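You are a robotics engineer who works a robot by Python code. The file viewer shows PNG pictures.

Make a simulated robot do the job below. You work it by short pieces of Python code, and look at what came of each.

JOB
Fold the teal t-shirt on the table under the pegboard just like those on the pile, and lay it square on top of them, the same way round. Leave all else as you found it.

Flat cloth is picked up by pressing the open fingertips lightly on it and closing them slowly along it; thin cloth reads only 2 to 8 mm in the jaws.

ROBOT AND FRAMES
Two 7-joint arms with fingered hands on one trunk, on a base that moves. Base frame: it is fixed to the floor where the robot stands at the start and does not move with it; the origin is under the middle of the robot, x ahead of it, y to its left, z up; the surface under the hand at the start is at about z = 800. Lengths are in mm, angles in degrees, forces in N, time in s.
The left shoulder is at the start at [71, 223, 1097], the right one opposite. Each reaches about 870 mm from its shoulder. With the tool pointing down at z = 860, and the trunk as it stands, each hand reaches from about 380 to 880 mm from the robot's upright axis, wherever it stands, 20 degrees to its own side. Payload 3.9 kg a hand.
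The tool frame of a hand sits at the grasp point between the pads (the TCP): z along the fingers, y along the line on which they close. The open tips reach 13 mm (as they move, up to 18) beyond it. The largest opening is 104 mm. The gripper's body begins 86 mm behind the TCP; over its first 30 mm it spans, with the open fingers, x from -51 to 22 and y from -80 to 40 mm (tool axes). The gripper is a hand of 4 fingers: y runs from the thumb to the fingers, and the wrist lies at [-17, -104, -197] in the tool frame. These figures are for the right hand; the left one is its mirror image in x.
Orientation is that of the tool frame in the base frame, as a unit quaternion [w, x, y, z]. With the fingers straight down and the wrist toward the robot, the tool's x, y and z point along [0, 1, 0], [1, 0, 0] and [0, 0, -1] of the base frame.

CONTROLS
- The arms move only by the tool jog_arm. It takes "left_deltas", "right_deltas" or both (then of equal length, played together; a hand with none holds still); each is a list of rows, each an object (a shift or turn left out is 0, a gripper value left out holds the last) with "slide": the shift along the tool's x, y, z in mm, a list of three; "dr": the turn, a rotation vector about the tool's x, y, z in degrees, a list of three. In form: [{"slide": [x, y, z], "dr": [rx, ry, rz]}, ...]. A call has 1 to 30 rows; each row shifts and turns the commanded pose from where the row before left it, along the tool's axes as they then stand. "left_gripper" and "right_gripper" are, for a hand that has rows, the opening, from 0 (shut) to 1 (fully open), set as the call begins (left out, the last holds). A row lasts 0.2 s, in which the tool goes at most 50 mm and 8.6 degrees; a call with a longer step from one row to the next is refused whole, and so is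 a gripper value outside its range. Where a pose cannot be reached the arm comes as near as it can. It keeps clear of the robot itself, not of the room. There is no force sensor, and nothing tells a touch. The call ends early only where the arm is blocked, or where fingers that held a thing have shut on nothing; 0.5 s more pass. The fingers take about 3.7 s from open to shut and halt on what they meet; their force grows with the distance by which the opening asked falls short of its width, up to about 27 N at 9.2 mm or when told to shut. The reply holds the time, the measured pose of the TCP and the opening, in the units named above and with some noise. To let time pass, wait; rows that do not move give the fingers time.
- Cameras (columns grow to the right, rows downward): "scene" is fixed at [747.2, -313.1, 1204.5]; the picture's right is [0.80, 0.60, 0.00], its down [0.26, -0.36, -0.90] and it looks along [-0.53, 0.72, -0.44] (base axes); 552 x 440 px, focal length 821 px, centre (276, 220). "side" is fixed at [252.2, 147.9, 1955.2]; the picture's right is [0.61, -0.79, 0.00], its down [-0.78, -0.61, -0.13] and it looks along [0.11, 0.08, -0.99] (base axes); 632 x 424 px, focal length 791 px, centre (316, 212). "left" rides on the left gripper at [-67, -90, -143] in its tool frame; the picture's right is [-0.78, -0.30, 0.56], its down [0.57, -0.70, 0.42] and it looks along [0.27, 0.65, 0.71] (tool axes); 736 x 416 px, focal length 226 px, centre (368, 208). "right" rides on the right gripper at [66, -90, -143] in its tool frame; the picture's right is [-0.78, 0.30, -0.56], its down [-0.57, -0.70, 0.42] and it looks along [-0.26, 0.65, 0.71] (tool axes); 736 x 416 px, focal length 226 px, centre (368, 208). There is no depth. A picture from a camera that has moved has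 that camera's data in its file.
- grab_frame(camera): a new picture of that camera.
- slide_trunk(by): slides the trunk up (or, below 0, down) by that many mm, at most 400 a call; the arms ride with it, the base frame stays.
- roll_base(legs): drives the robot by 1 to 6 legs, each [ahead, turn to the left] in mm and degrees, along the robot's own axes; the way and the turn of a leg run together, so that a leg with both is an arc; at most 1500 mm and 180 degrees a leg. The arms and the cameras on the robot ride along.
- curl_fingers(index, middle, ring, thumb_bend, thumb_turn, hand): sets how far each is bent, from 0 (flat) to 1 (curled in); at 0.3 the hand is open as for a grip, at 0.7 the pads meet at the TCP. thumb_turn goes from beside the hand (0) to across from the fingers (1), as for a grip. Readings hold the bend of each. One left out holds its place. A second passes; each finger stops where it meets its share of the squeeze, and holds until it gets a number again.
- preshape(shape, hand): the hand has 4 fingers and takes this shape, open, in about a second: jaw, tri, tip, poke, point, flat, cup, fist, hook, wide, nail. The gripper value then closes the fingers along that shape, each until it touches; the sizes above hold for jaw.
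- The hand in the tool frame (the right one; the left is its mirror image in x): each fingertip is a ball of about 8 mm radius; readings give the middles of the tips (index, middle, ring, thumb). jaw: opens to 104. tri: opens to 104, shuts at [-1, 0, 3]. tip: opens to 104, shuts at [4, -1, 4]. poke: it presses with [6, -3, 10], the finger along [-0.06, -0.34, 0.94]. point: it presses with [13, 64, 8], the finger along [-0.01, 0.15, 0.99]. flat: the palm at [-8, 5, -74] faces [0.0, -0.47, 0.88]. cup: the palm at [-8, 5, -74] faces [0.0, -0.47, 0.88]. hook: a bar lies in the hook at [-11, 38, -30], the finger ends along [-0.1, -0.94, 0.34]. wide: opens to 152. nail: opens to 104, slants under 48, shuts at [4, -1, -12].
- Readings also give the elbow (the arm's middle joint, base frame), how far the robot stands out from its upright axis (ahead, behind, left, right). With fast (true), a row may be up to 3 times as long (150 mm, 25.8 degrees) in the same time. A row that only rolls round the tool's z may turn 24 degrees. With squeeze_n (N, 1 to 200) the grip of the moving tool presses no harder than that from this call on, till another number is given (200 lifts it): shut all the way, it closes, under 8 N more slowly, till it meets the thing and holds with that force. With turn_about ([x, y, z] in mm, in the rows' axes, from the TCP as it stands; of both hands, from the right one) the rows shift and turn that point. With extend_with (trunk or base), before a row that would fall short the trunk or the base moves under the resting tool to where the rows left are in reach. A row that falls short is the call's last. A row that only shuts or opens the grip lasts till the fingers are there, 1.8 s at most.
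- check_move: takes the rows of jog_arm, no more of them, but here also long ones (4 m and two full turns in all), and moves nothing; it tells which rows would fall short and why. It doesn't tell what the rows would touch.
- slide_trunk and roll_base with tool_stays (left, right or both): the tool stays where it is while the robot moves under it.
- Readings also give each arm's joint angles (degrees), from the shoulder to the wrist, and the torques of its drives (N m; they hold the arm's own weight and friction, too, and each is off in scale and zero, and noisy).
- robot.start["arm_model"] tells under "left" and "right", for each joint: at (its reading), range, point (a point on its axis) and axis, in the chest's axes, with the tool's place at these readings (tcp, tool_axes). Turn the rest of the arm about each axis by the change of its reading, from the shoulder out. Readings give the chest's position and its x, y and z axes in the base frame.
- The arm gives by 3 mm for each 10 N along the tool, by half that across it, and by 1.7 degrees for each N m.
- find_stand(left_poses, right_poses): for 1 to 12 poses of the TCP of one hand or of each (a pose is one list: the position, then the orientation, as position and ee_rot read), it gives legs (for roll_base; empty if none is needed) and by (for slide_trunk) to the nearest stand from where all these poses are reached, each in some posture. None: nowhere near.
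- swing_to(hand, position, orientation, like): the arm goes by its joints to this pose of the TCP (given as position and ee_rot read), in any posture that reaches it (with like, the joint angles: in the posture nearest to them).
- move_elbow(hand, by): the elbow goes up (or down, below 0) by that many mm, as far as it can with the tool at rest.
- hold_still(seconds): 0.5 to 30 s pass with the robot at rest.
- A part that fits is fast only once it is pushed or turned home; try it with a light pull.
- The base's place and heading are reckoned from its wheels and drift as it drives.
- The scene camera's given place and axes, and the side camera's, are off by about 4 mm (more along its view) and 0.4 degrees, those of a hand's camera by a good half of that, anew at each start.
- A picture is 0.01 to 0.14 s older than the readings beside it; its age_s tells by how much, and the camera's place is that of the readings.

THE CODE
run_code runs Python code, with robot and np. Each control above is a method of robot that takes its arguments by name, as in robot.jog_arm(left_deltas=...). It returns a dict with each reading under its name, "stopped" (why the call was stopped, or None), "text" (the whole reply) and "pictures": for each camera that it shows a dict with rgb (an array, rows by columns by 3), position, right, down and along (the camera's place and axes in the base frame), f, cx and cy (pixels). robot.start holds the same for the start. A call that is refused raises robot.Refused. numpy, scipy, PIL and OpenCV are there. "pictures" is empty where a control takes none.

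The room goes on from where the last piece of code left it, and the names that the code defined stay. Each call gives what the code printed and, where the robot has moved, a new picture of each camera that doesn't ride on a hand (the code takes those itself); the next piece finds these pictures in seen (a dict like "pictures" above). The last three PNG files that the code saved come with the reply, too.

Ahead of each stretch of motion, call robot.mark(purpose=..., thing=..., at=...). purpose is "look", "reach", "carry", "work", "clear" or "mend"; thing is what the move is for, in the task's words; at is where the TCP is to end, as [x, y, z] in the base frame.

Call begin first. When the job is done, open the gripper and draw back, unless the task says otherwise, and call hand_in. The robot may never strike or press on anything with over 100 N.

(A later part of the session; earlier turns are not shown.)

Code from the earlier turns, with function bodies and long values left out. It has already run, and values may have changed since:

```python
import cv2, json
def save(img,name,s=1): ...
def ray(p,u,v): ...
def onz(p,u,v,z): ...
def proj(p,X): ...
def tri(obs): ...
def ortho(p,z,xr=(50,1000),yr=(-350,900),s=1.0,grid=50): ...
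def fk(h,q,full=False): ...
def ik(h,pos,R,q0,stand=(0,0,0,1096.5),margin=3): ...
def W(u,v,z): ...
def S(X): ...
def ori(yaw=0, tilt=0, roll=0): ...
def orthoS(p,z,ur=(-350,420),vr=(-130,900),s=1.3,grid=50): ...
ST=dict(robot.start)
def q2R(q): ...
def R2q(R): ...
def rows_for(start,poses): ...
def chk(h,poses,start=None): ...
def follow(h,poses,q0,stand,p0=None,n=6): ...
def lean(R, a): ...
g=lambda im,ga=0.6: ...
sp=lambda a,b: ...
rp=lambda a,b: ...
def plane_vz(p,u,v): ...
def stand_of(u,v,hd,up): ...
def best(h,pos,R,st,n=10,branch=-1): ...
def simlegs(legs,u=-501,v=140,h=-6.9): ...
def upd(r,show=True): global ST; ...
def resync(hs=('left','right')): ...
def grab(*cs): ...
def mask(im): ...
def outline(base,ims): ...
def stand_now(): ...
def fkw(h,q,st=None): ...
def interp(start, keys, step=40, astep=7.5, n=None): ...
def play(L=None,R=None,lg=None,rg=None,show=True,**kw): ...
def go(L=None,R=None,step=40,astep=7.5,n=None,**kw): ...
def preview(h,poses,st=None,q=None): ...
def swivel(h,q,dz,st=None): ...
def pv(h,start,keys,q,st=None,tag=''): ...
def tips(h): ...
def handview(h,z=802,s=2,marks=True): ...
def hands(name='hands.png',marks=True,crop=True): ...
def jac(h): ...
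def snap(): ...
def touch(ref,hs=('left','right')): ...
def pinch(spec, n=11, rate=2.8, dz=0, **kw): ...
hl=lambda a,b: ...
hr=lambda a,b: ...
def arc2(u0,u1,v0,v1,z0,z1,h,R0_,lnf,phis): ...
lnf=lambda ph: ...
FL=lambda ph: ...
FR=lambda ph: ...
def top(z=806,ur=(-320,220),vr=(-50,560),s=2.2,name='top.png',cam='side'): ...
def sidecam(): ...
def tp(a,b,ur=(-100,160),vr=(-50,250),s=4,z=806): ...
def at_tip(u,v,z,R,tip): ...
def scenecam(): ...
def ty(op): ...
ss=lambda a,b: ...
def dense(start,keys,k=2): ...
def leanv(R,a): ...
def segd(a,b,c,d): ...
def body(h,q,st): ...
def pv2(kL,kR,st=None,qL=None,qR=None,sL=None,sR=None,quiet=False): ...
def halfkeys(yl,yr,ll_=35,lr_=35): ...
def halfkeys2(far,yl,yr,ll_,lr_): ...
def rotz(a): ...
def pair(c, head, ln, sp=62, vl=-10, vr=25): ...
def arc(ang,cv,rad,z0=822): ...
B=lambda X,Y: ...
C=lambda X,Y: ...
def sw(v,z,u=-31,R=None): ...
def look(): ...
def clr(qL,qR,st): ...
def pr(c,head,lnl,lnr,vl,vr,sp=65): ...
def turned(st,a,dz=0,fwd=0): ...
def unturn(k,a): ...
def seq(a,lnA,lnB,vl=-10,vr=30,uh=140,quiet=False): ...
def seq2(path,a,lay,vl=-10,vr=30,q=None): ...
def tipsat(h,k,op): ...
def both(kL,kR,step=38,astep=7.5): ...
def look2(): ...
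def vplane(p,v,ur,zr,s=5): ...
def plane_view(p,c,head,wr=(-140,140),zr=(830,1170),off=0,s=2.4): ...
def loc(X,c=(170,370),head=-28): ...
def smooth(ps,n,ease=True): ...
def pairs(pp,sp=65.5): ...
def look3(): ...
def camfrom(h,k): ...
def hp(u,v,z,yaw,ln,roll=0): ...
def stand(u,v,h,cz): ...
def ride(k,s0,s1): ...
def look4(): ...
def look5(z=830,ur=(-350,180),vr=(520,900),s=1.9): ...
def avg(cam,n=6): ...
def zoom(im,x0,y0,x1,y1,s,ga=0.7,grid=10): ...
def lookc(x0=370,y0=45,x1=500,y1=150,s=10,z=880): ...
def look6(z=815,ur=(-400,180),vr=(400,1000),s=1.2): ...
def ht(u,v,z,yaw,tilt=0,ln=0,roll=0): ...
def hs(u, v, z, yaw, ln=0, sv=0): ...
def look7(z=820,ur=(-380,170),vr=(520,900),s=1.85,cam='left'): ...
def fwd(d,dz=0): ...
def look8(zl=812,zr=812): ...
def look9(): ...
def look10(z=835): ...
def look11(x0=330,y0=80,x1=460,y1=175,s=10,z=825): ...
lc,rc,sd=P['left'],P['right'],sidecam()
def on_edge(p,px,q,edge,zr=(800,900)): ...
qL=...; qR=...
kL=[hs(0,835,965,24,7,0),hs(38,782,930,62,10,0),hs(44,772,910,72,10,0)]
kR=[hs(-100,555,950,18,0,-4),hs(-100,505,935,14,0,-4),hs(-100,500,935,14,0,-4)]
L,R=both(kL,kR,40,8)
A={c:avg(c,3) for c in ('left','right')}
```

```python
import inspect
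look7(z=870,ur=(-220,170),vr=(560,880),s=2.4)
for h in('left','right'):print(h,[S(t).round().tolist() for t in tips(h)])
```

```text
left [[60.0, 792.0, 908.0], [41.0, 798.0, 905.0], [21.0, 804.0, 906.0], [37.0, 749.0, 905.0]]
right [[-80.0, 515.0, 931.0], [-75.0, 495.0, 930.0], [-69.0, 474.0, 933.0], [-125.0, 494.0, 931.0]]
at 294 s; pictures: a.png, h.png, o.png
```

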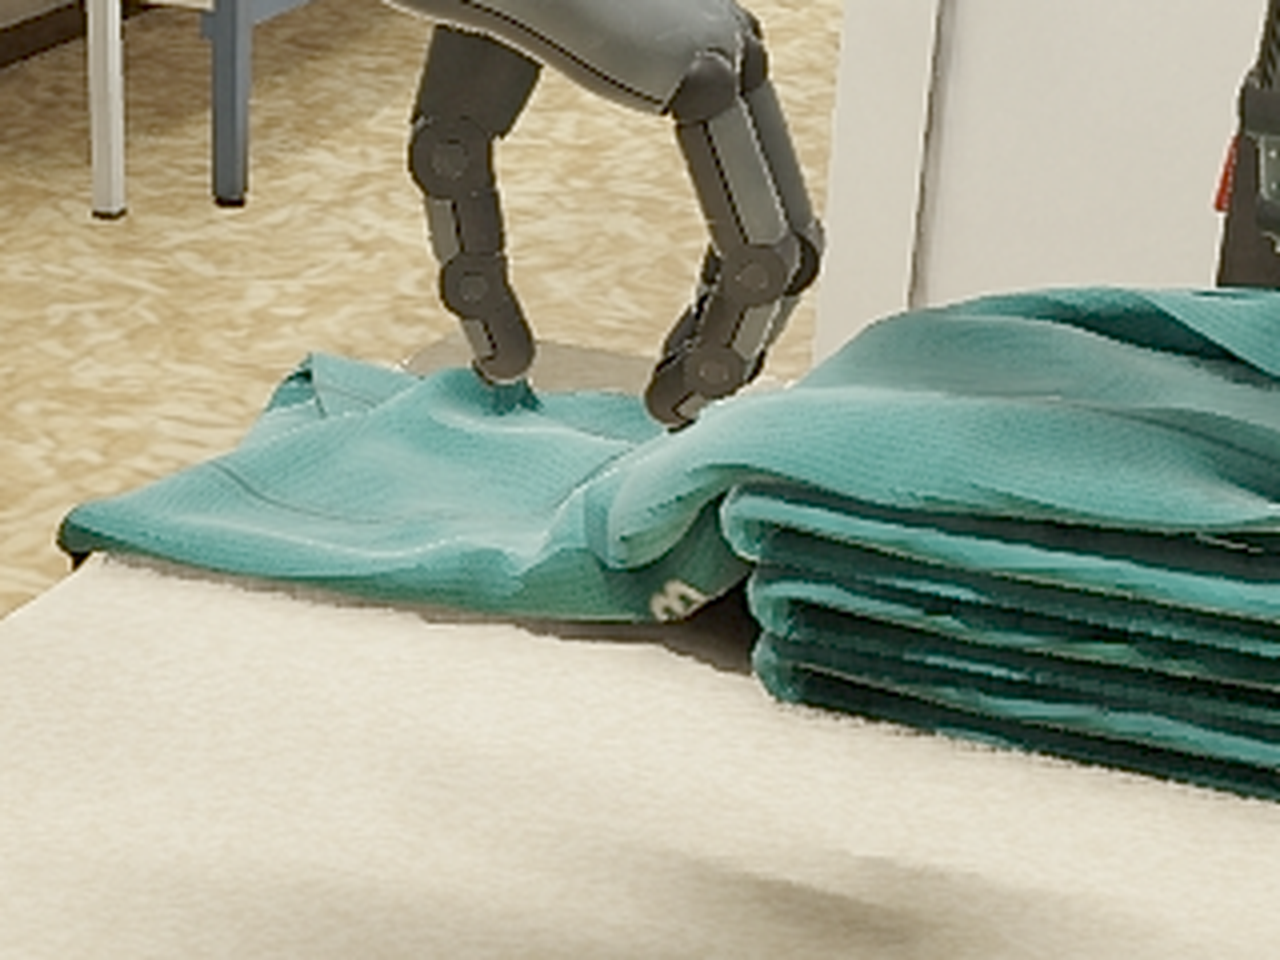

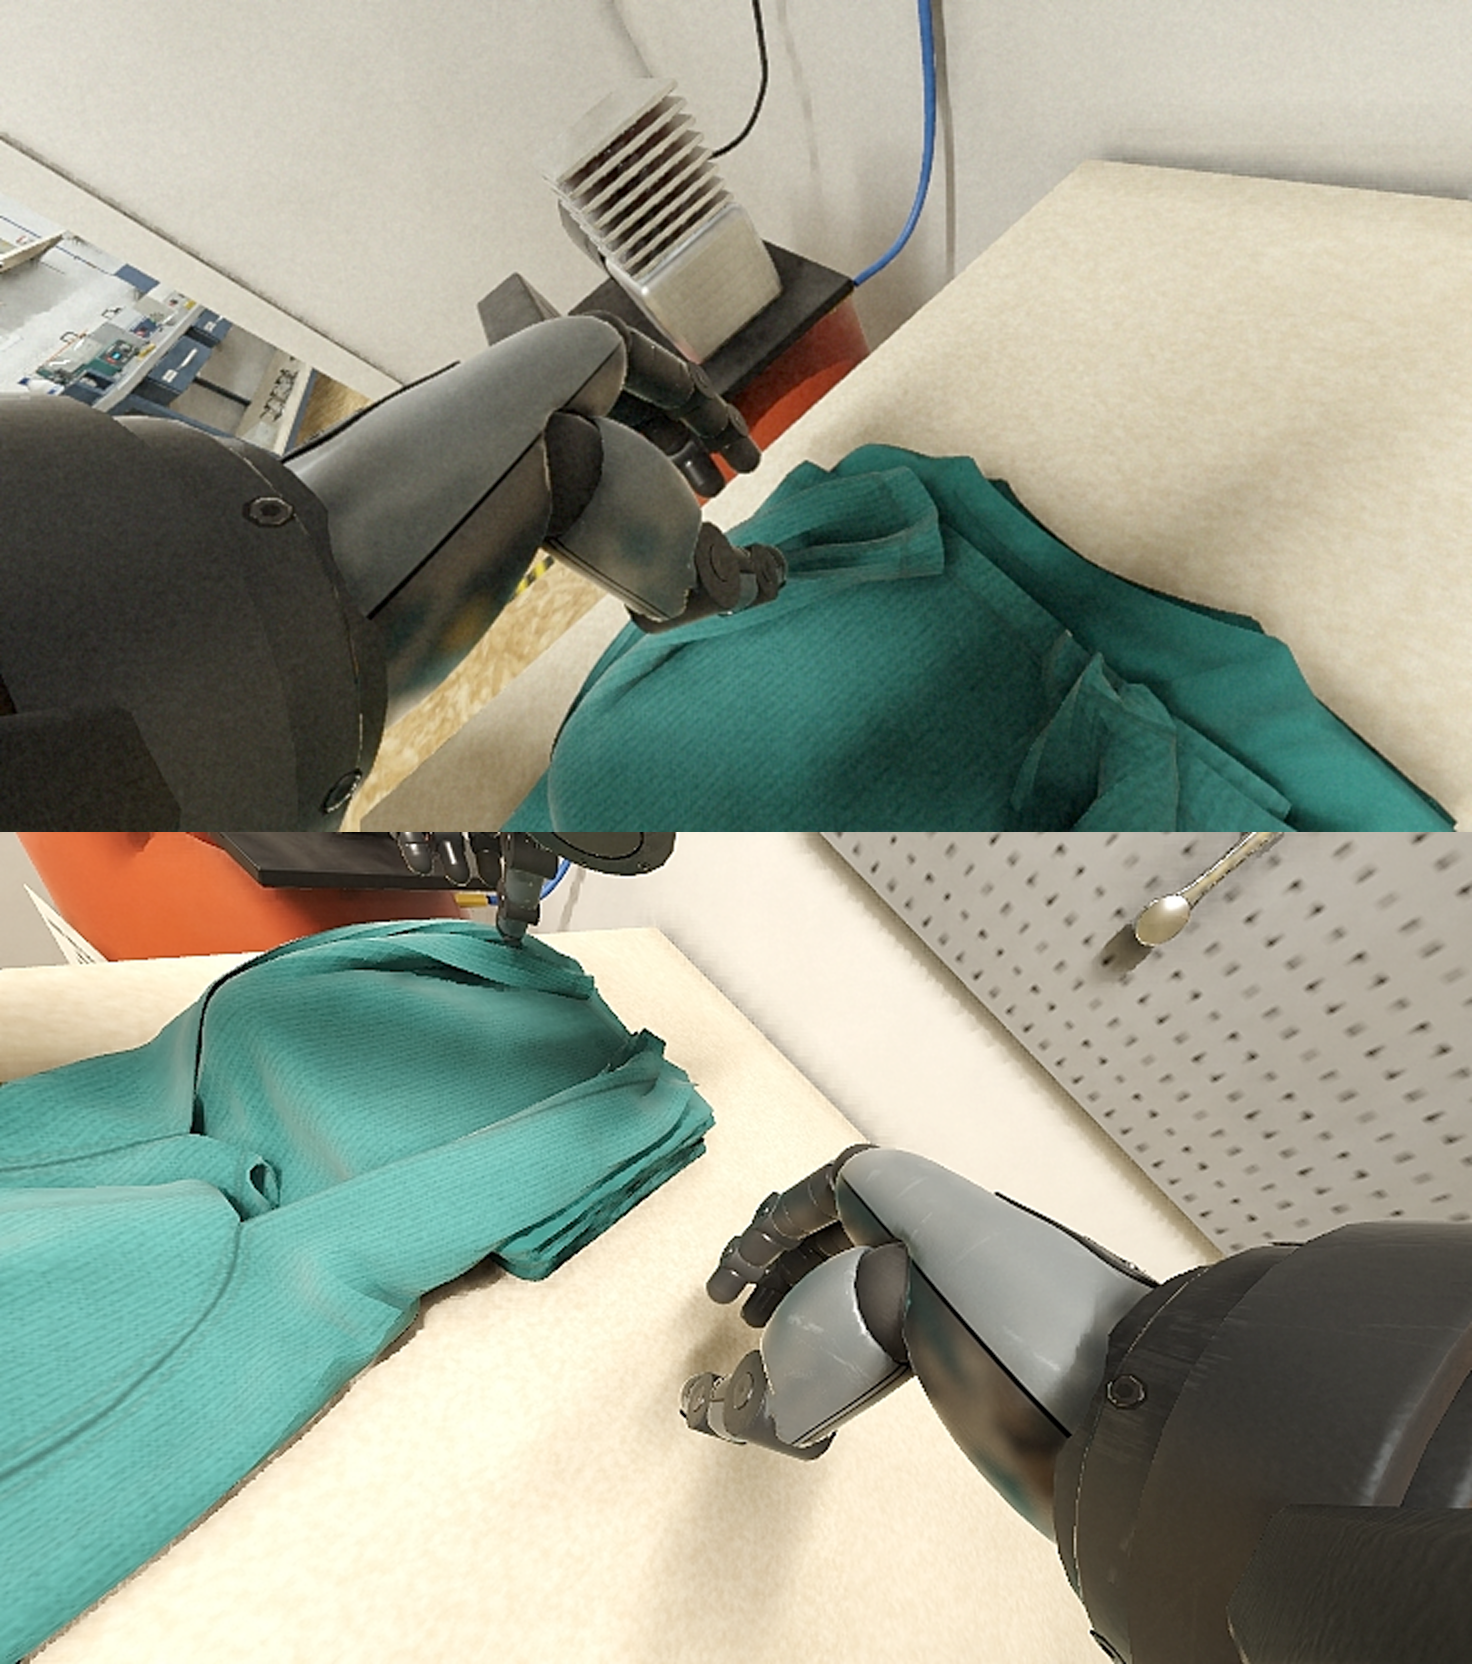

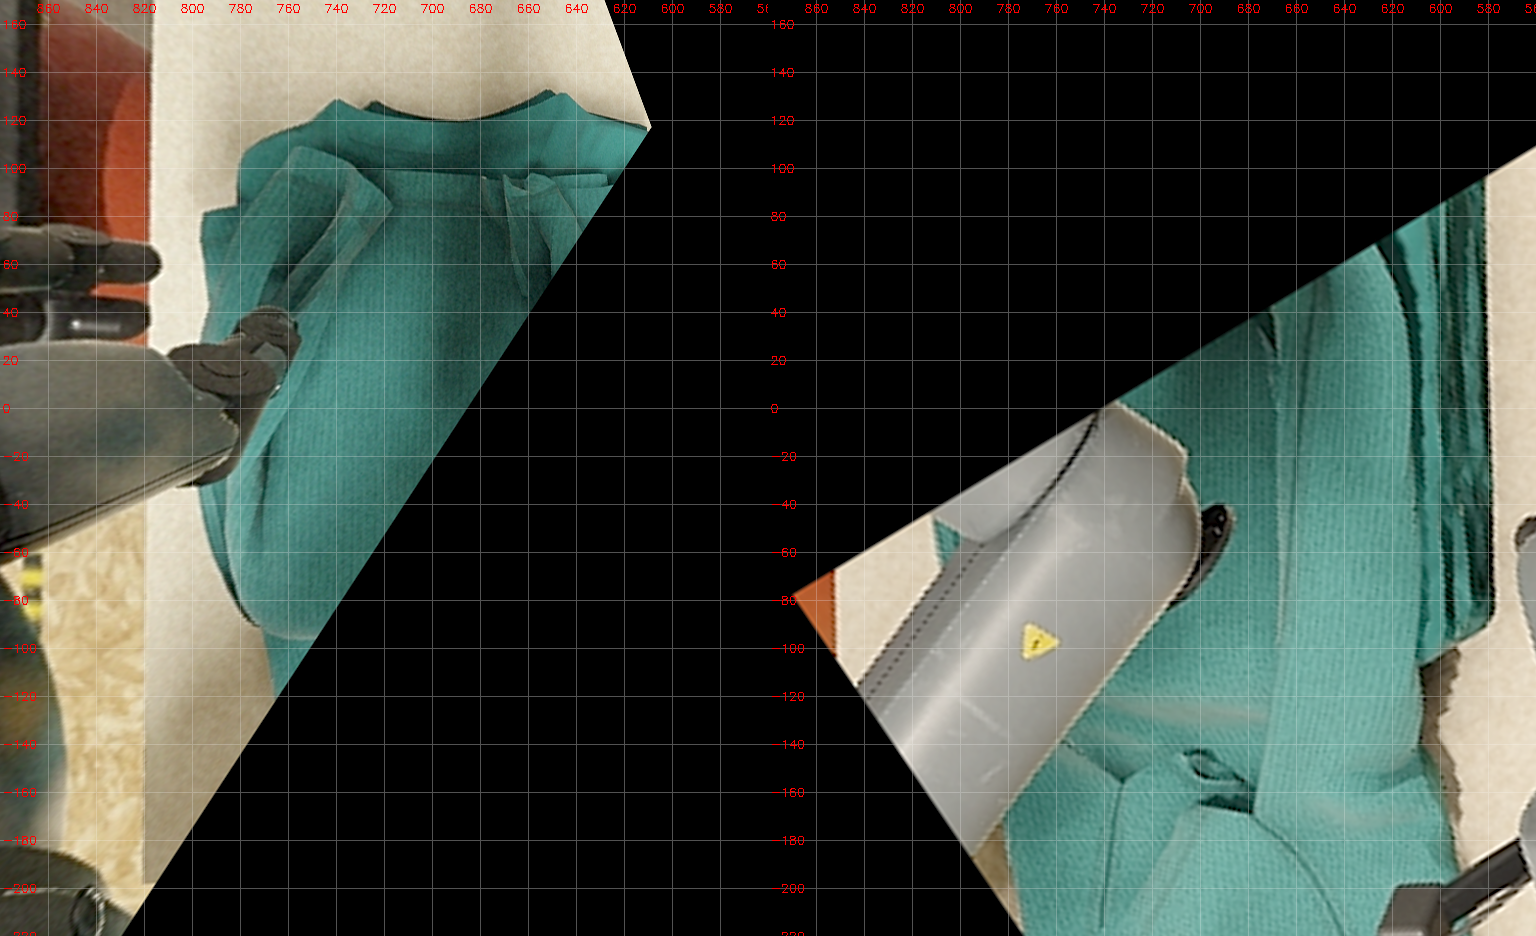

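```python
robot.mark(purpose='reach',thing='left side flap of the teal t-shirt',at=W(45,771,882).tolist())
ref=snap()
go(L=[hs(45,771,882,72,10,0)],step=12,show=False)
touch(ref,('left',))
lookc(400,45,552,160,9)
```

```text
left cmd z 882.0 meas [ 45.  771.5 880.8] F [-1.2  0.4  1.5] open 29.7 bend [0.58, 0.58, 0.58, 0.58, 1.0] tipz [4.6, 3.9, -0.3, 3.2]
left [[61.0, 791.0, 879.0], [42.0, 797.0, 876.0], [22.0, 803.0, 877.0], [38.0, 748.0, 876.0]]
right [[-80.0, 515.0, 931.0], [-75.0, 495.0, 930.0], [-69.0, 474.0, 933.0], [-125.0, 494.0, 931.0]]
at 295 s; pictures: scene, side, a.png, h.png
```

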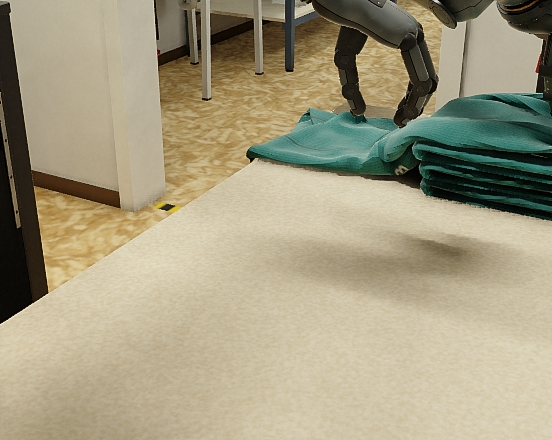

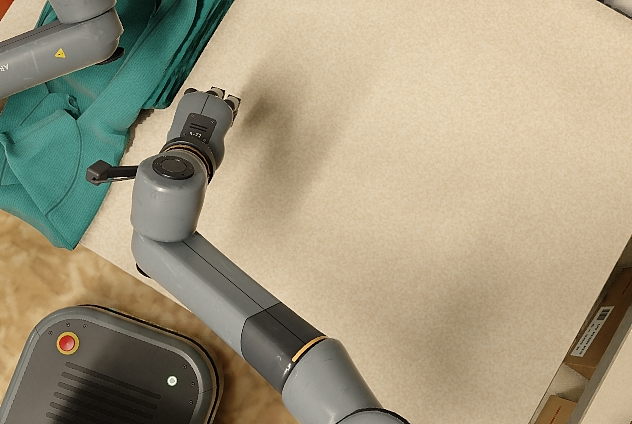

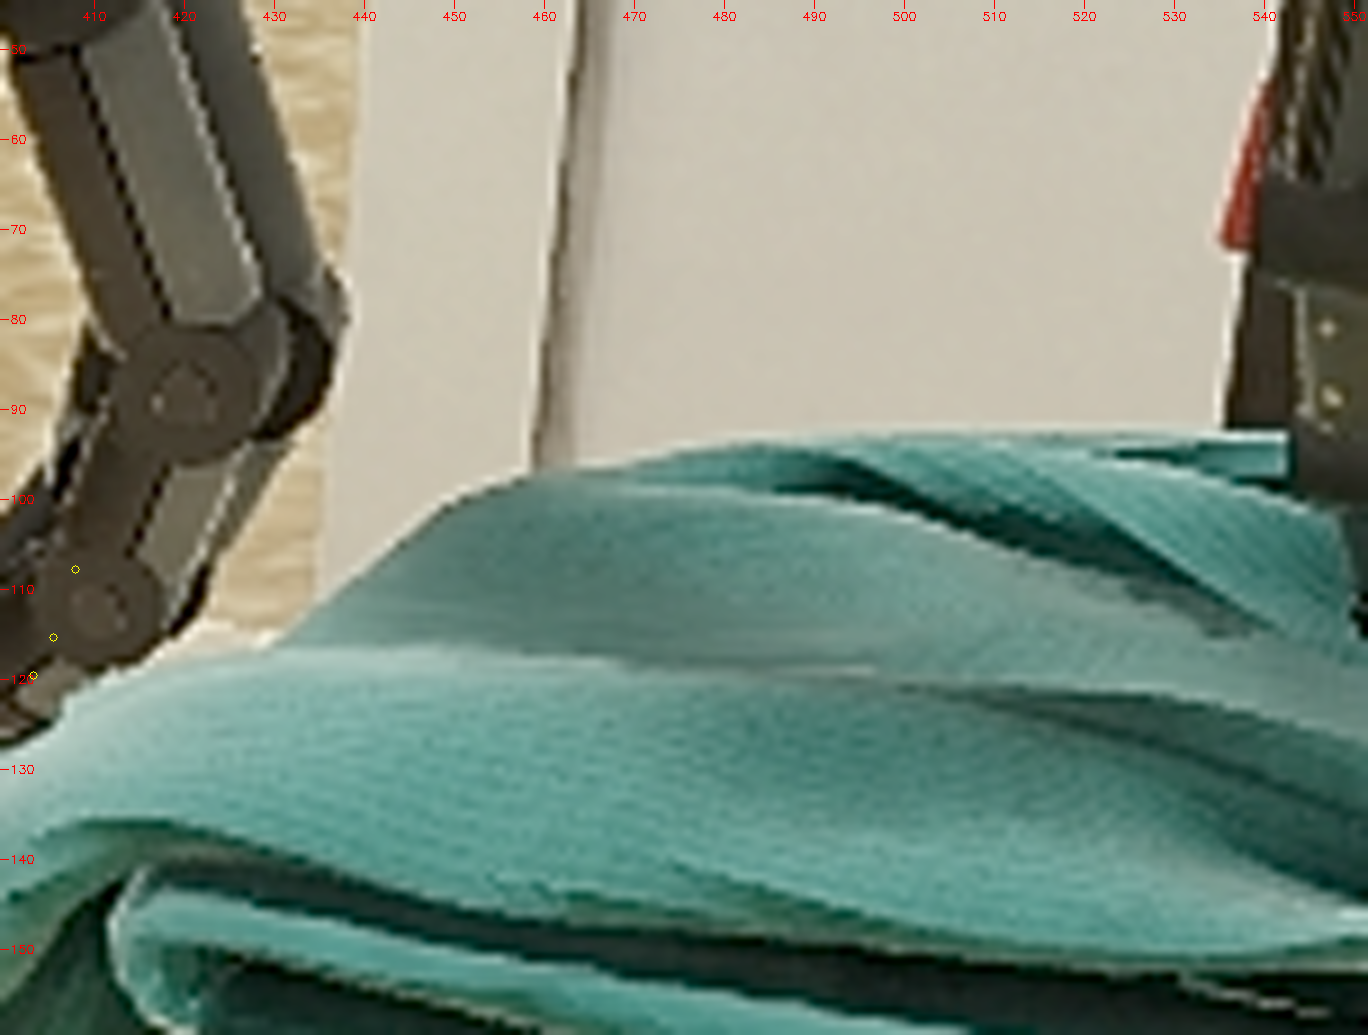

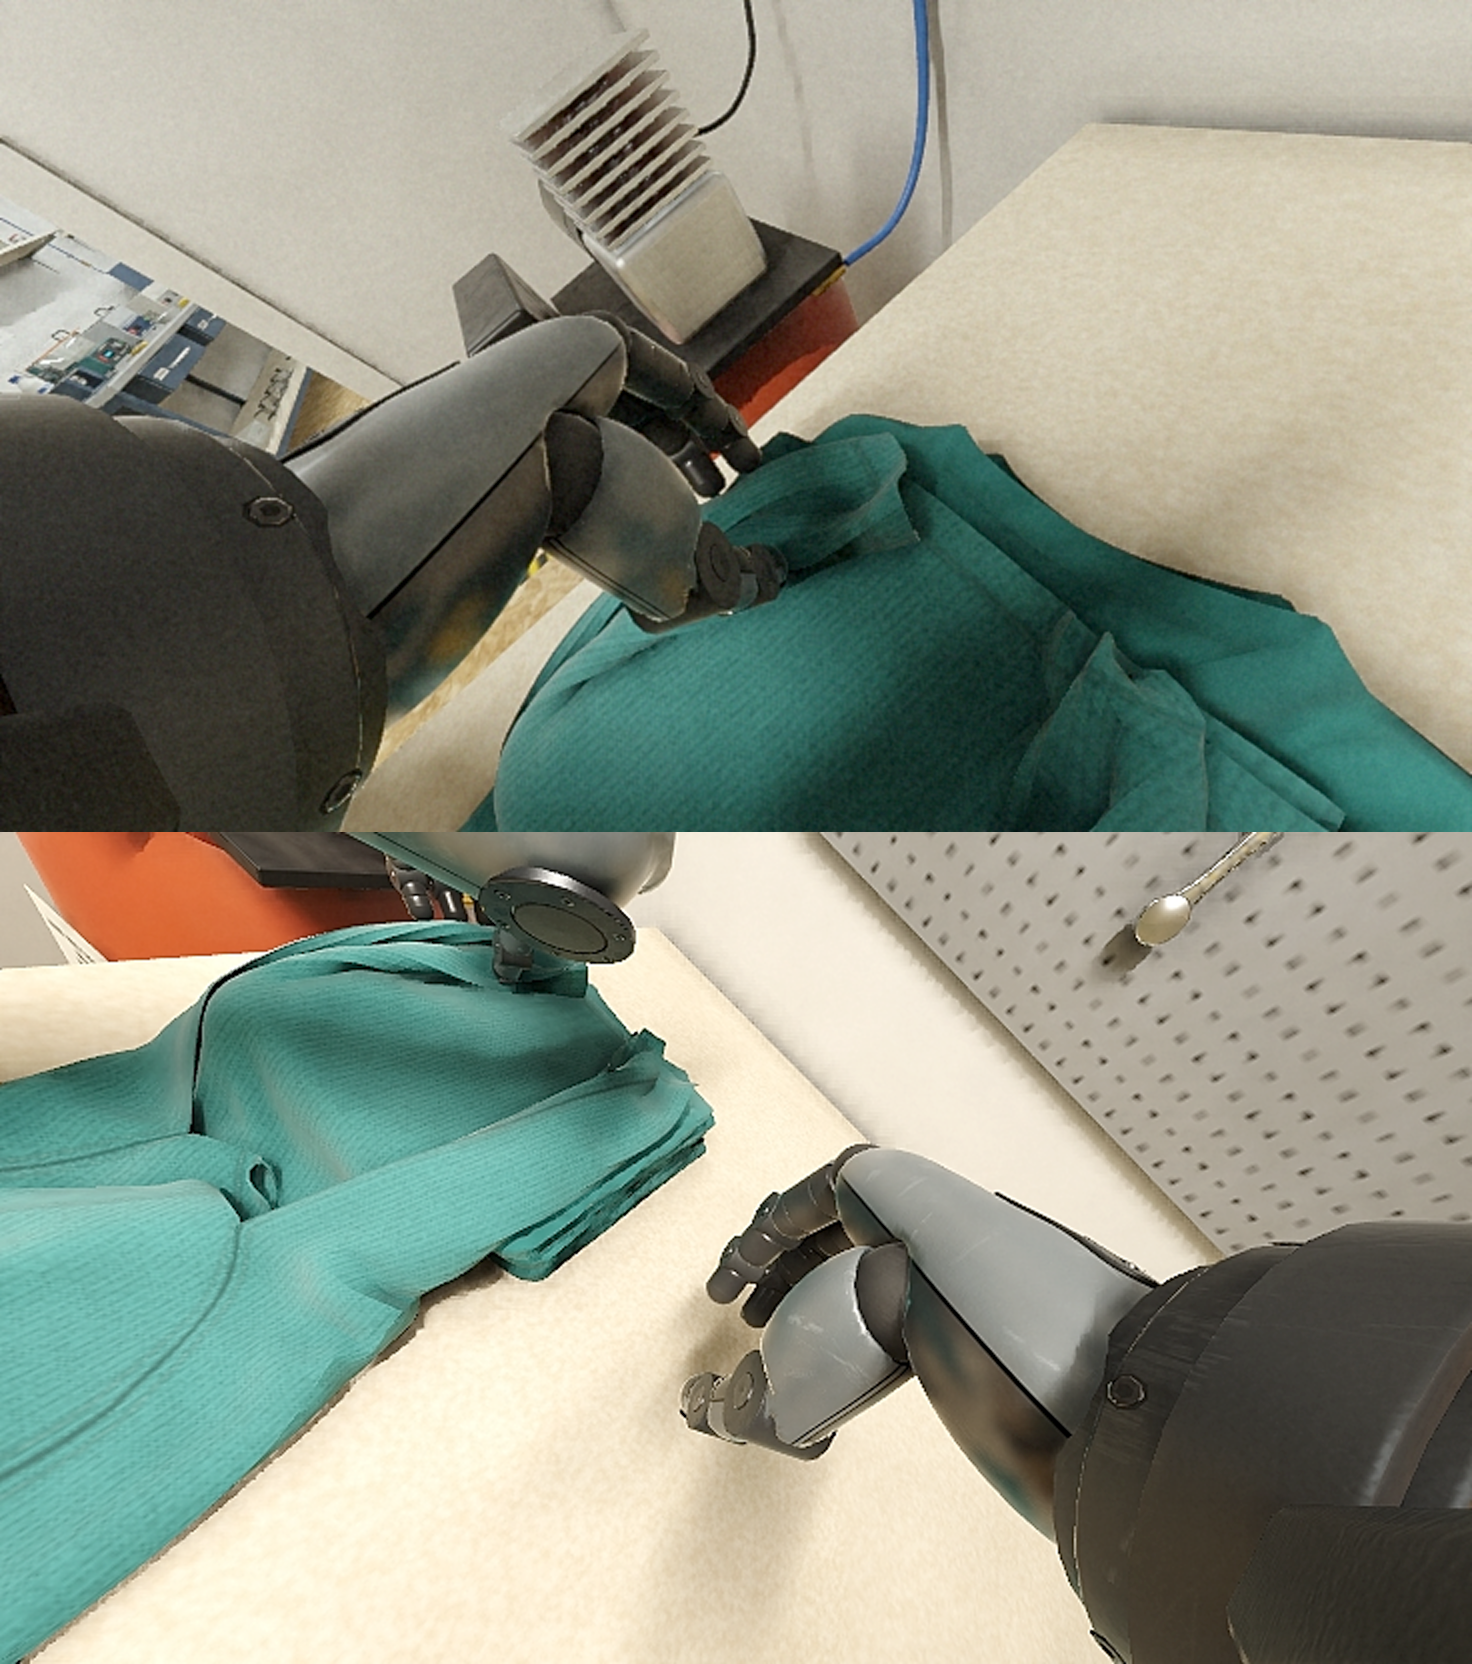

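```python
l=avg('left',4);r=avg('right',4)
print(type(l))
L=handview('left',marks=False);R_=handview('right',marks=False)
save(g(cv2.resize(L[380:760,480:1000],None,fx=2.6,fy=2.6,interpolation=cv2.INTER_CUBIC),0.6),'a.png')
save(g(cv2.resize(R_[30:330,150:720],None,fx=2.6,fy=2.6,interpolation=cv2.INTER_CUBIC),1.0),'h.png')
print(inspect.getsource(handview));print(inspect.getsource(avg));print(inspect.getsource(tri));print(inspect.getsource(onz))
```

```text
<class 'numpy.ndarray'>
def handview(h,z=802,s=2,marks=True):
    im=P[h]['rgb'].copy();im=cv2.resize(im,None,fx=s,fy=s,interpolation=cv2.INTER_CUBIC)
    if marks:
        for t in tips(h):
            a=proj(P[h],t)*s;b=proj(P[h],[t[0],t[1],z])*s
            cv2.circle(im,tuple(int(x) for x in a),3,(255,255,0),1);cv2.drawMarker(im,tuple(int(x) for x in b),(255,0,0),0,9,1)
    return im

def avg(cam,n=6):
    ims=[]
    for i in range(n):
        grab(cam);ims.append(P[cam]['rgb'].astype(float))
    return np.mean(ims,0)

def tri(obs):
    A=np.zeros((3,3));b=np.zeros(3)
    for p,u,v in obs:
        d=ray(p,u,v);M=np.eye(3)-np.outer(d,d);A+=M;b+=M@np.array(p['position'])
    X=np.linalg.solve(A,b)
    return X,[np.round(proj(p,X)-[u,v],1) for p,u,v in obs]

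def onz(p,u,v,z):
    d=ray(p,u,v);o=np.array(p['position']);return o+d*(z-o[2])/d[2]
at 295 s; pictures: a.png, h.png
```

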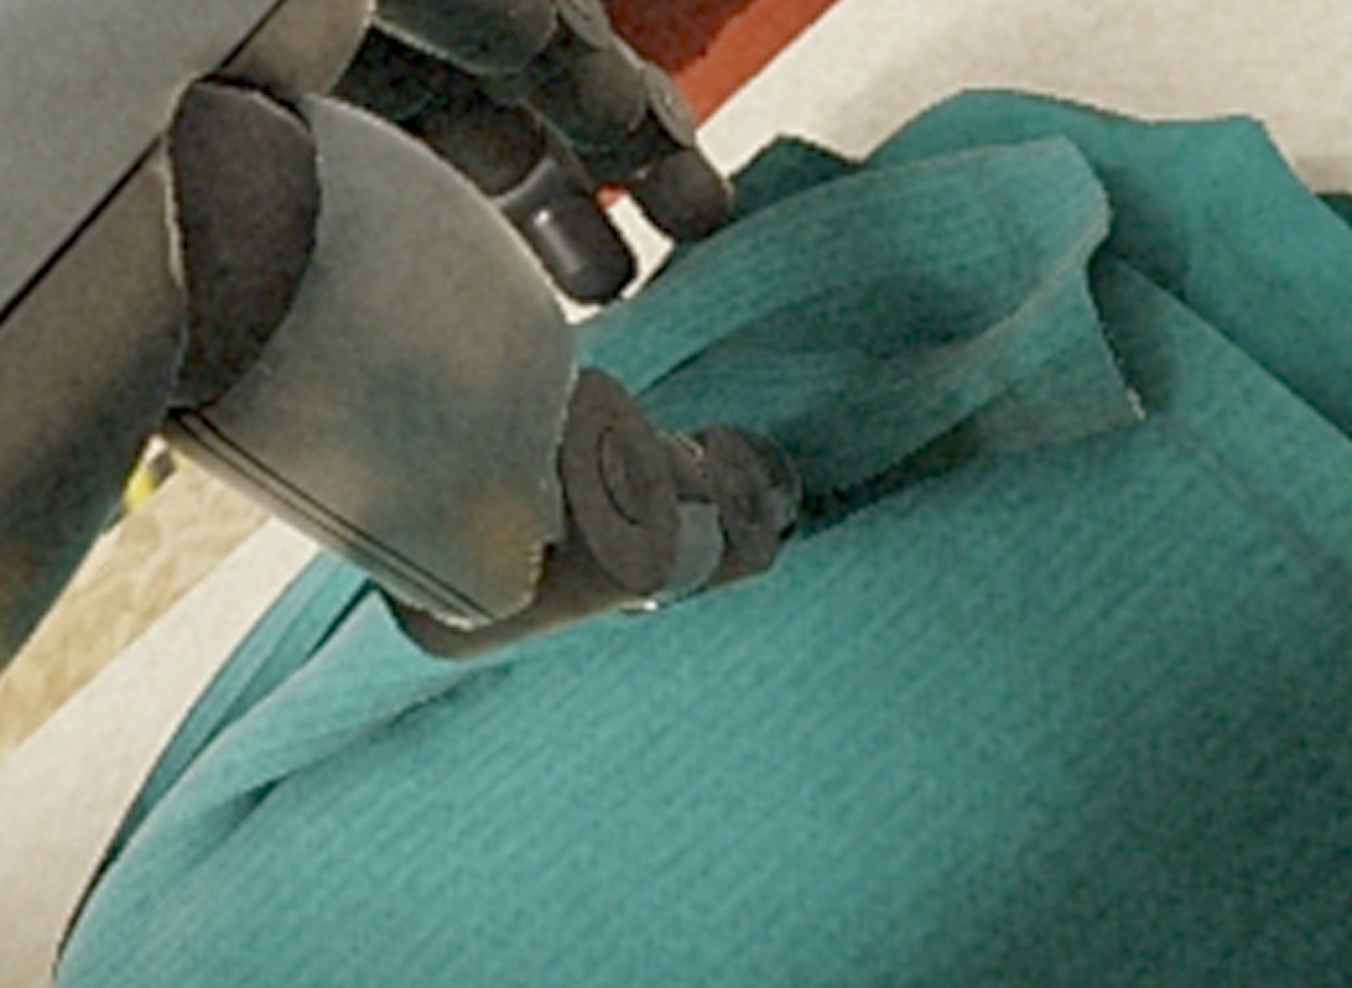

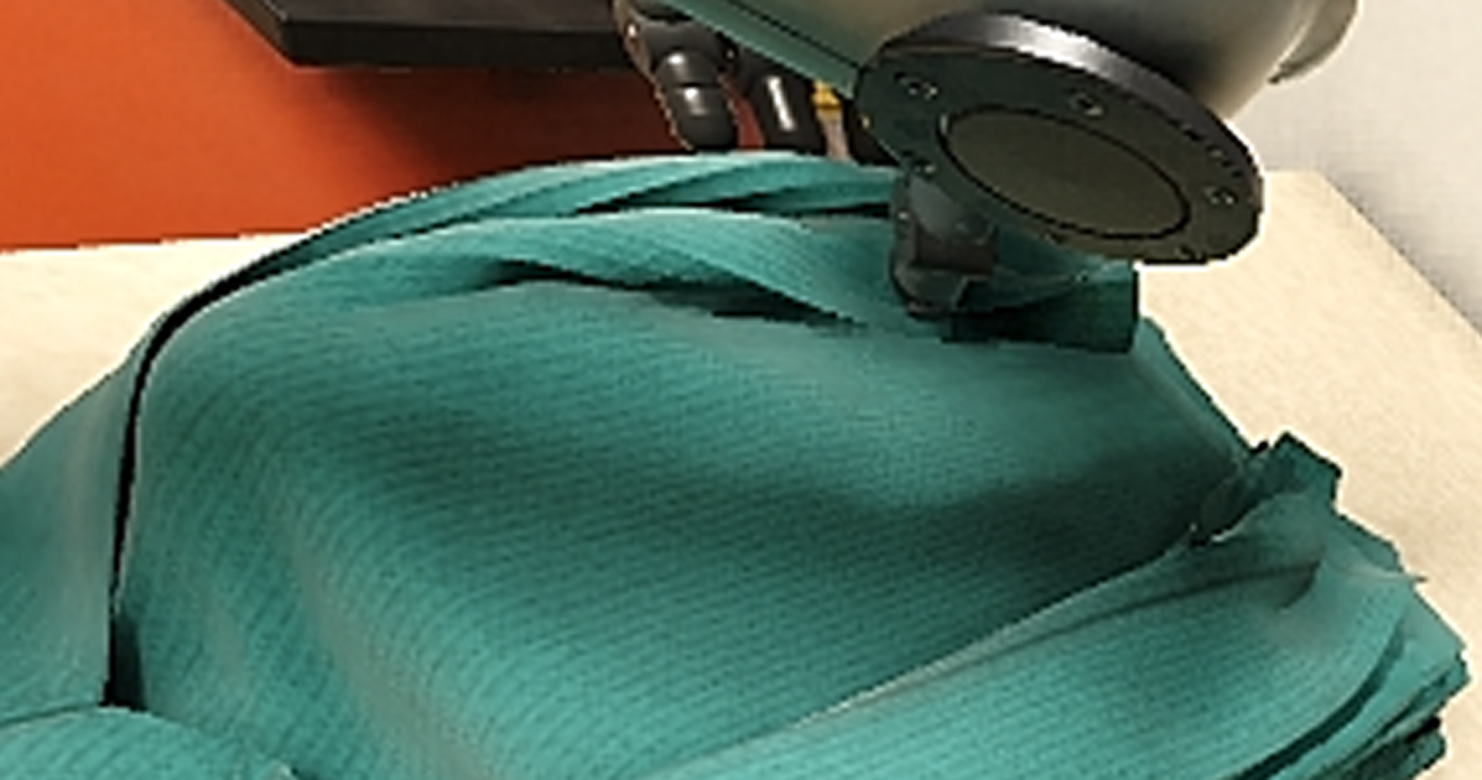

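```python
robot.mark(purpose='work',thing='left side flap of the teal t-shirt',at=W(50,712,892).tolist())
r=pinch({'left':-4},n=7,dz=1,squeeze_n=9)
print(r['stopped'],ST['left_opening'])
go(L=[hs(42,772,900,72,10,0),hs(36,778,922,72,10,0)],step=14,show=False)
print(ST['left_opening'])
look7(z=870,ur=(-220,170),vr=(560,880),s=2.4)
```

```text
None 0.0
0.0
at 298 s; pictures: scene, side, a.png, h.png, o.png
```

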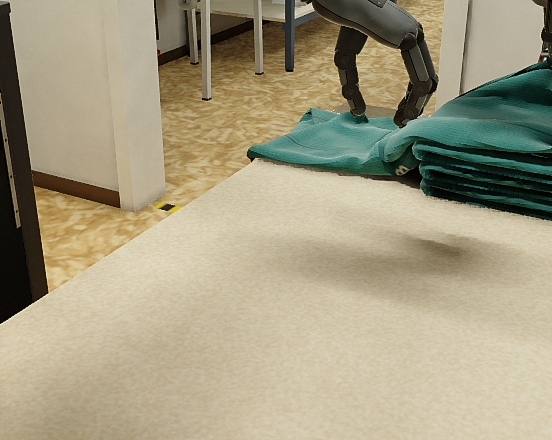

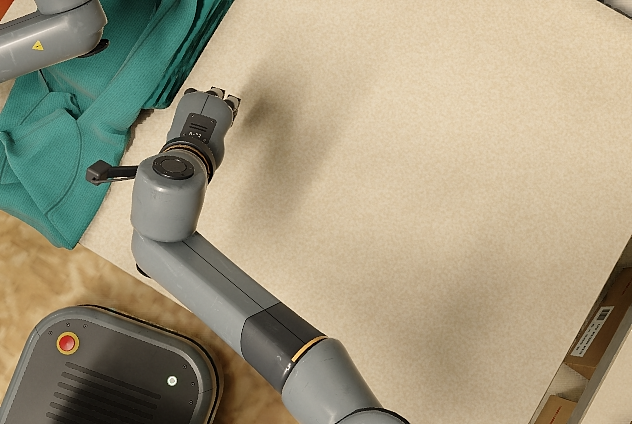

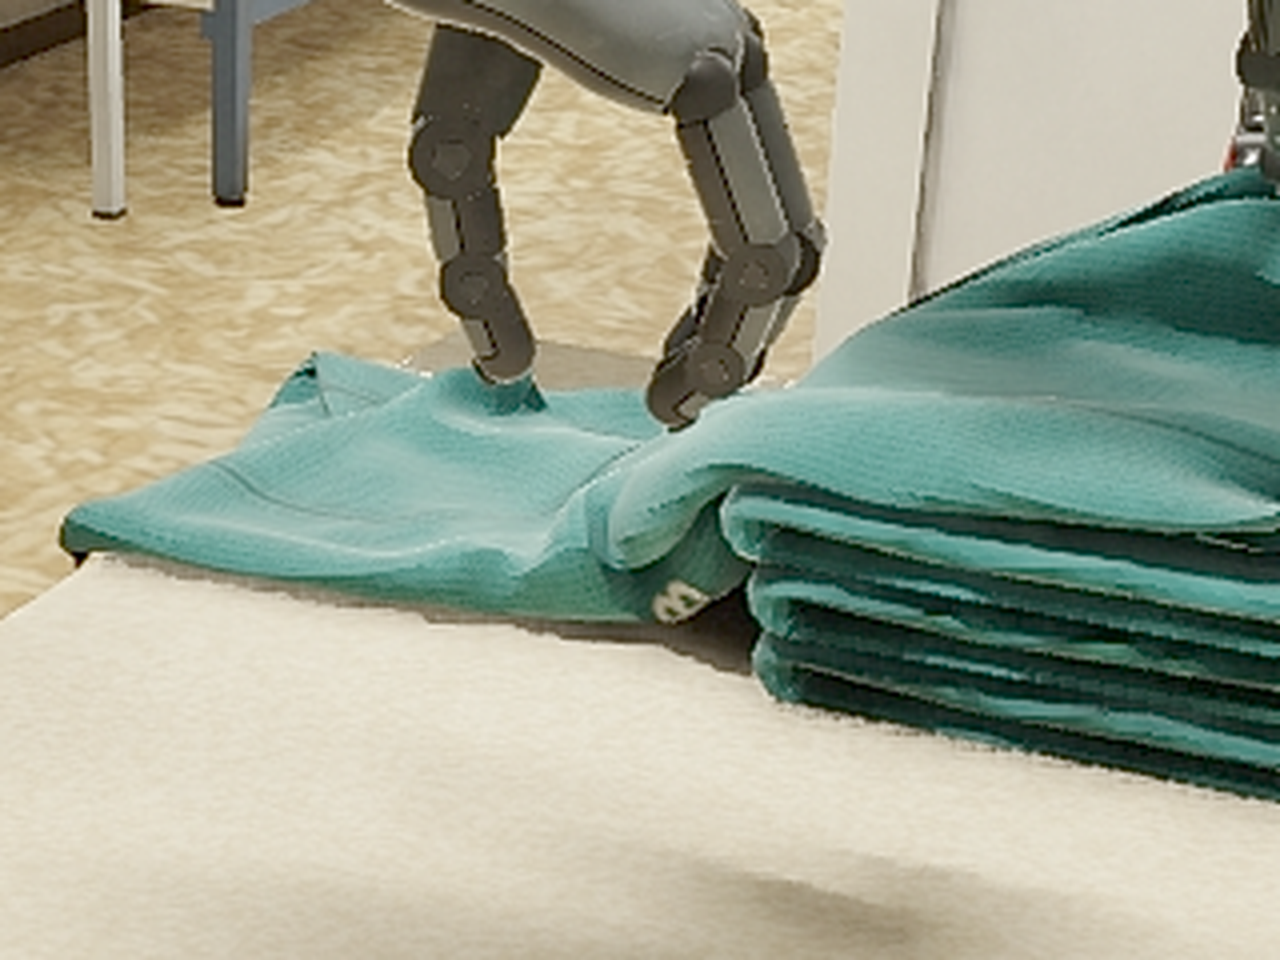

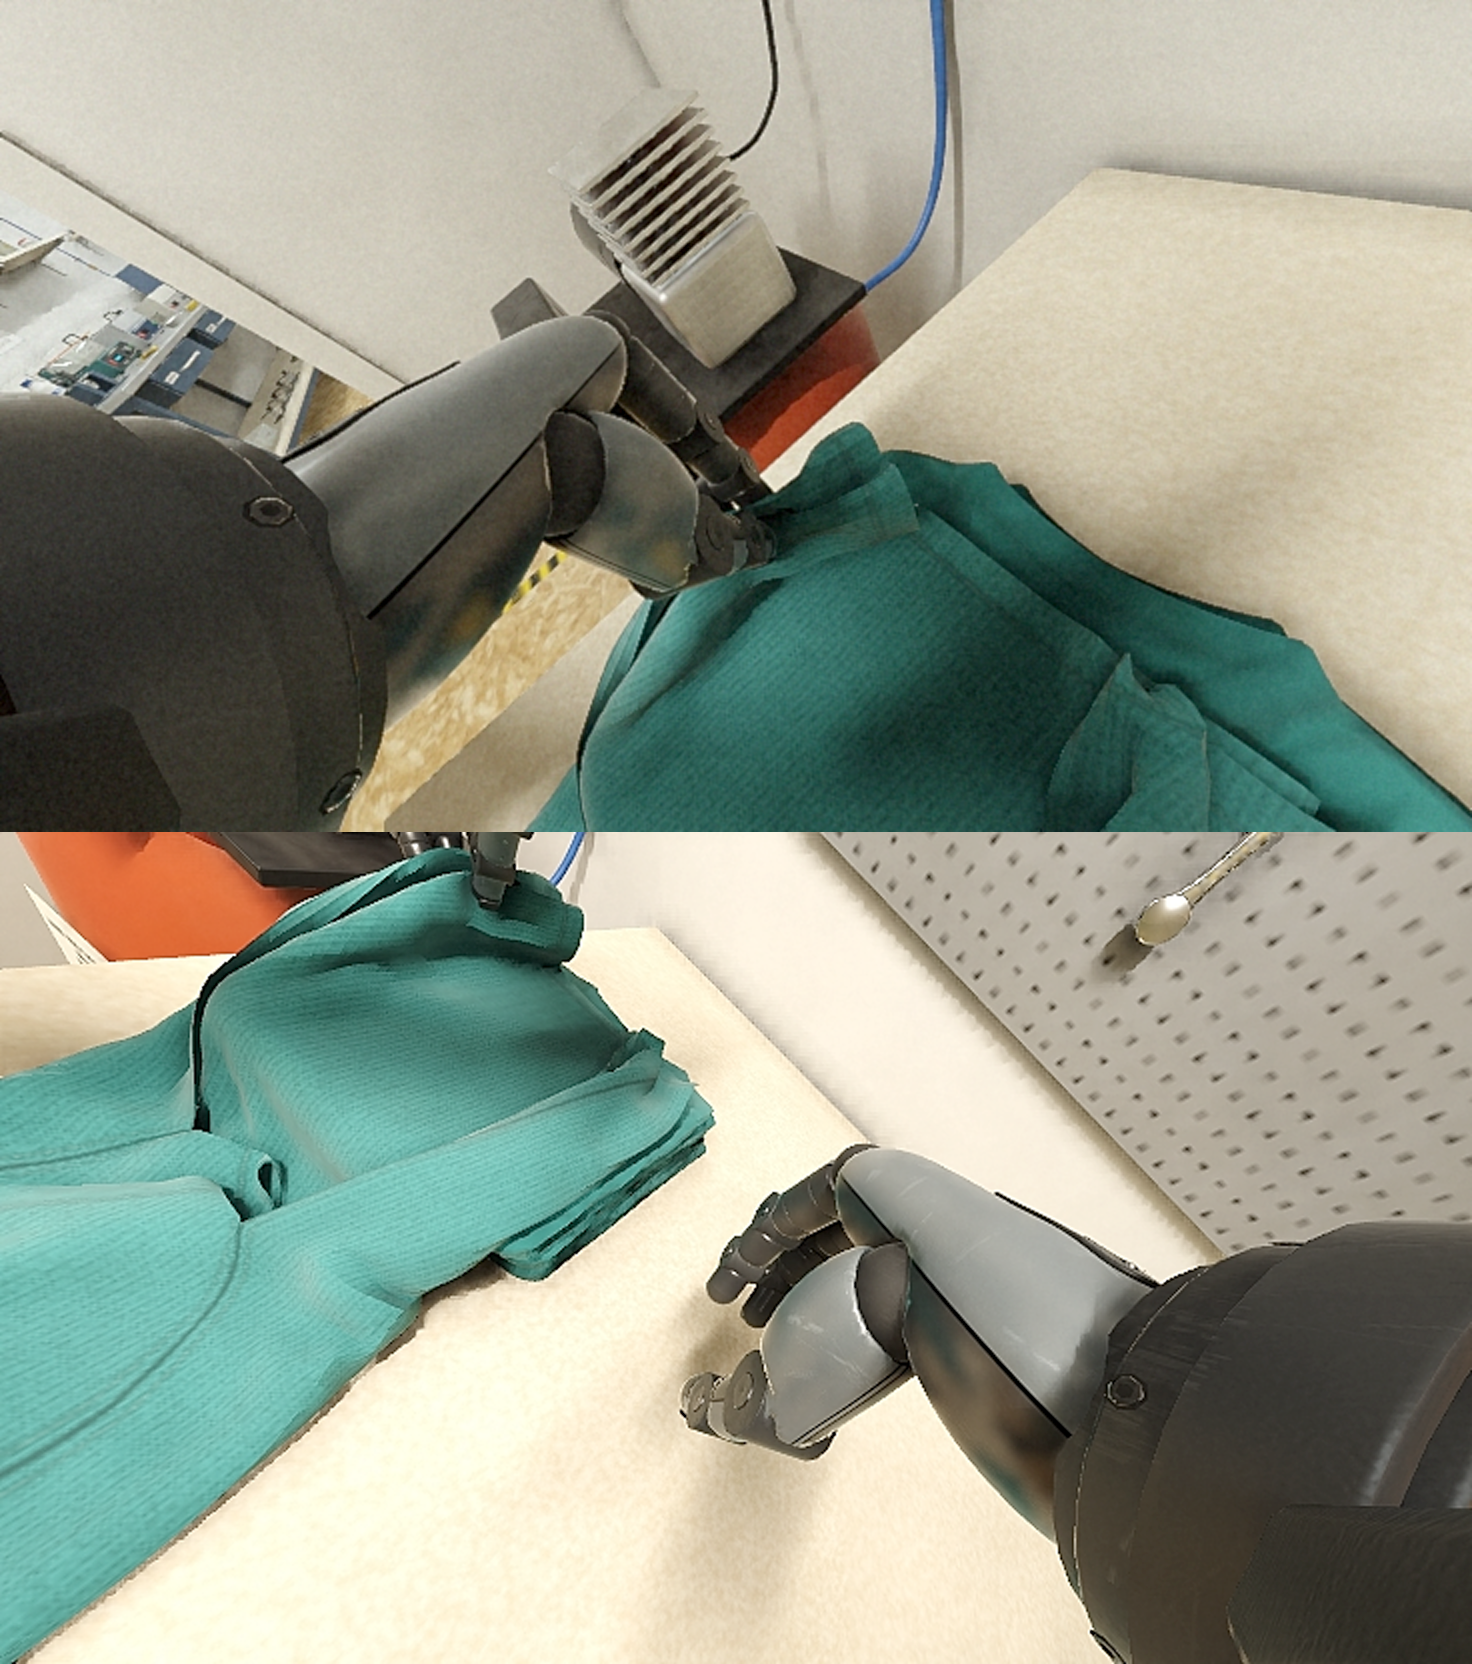

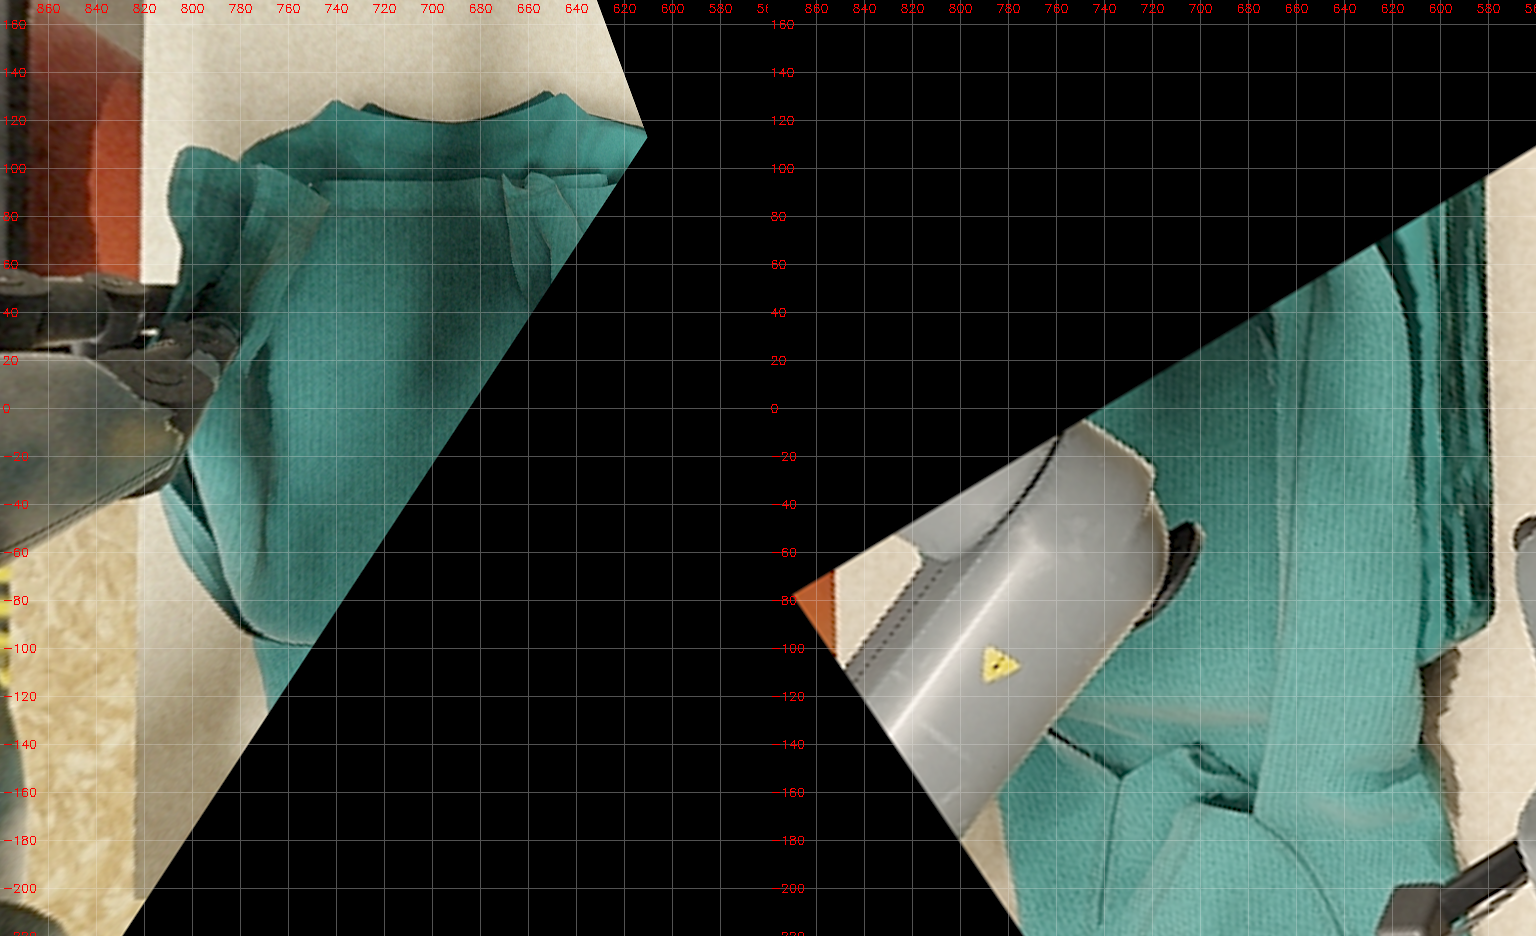

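```python
go(L=[hs(24,778,944,72,10,0),hs(26,752,944,70,10,-3),hs(36,728,925,69,10,-6)],step=14,show=False)
print(ST['left_opening'])
look7(z=870,ur=(-220,170),vr=(560,880),s=2.4)
```

```text
0.0
at 300 s; pictures: scene, side, a.png, h.png, o.png
```

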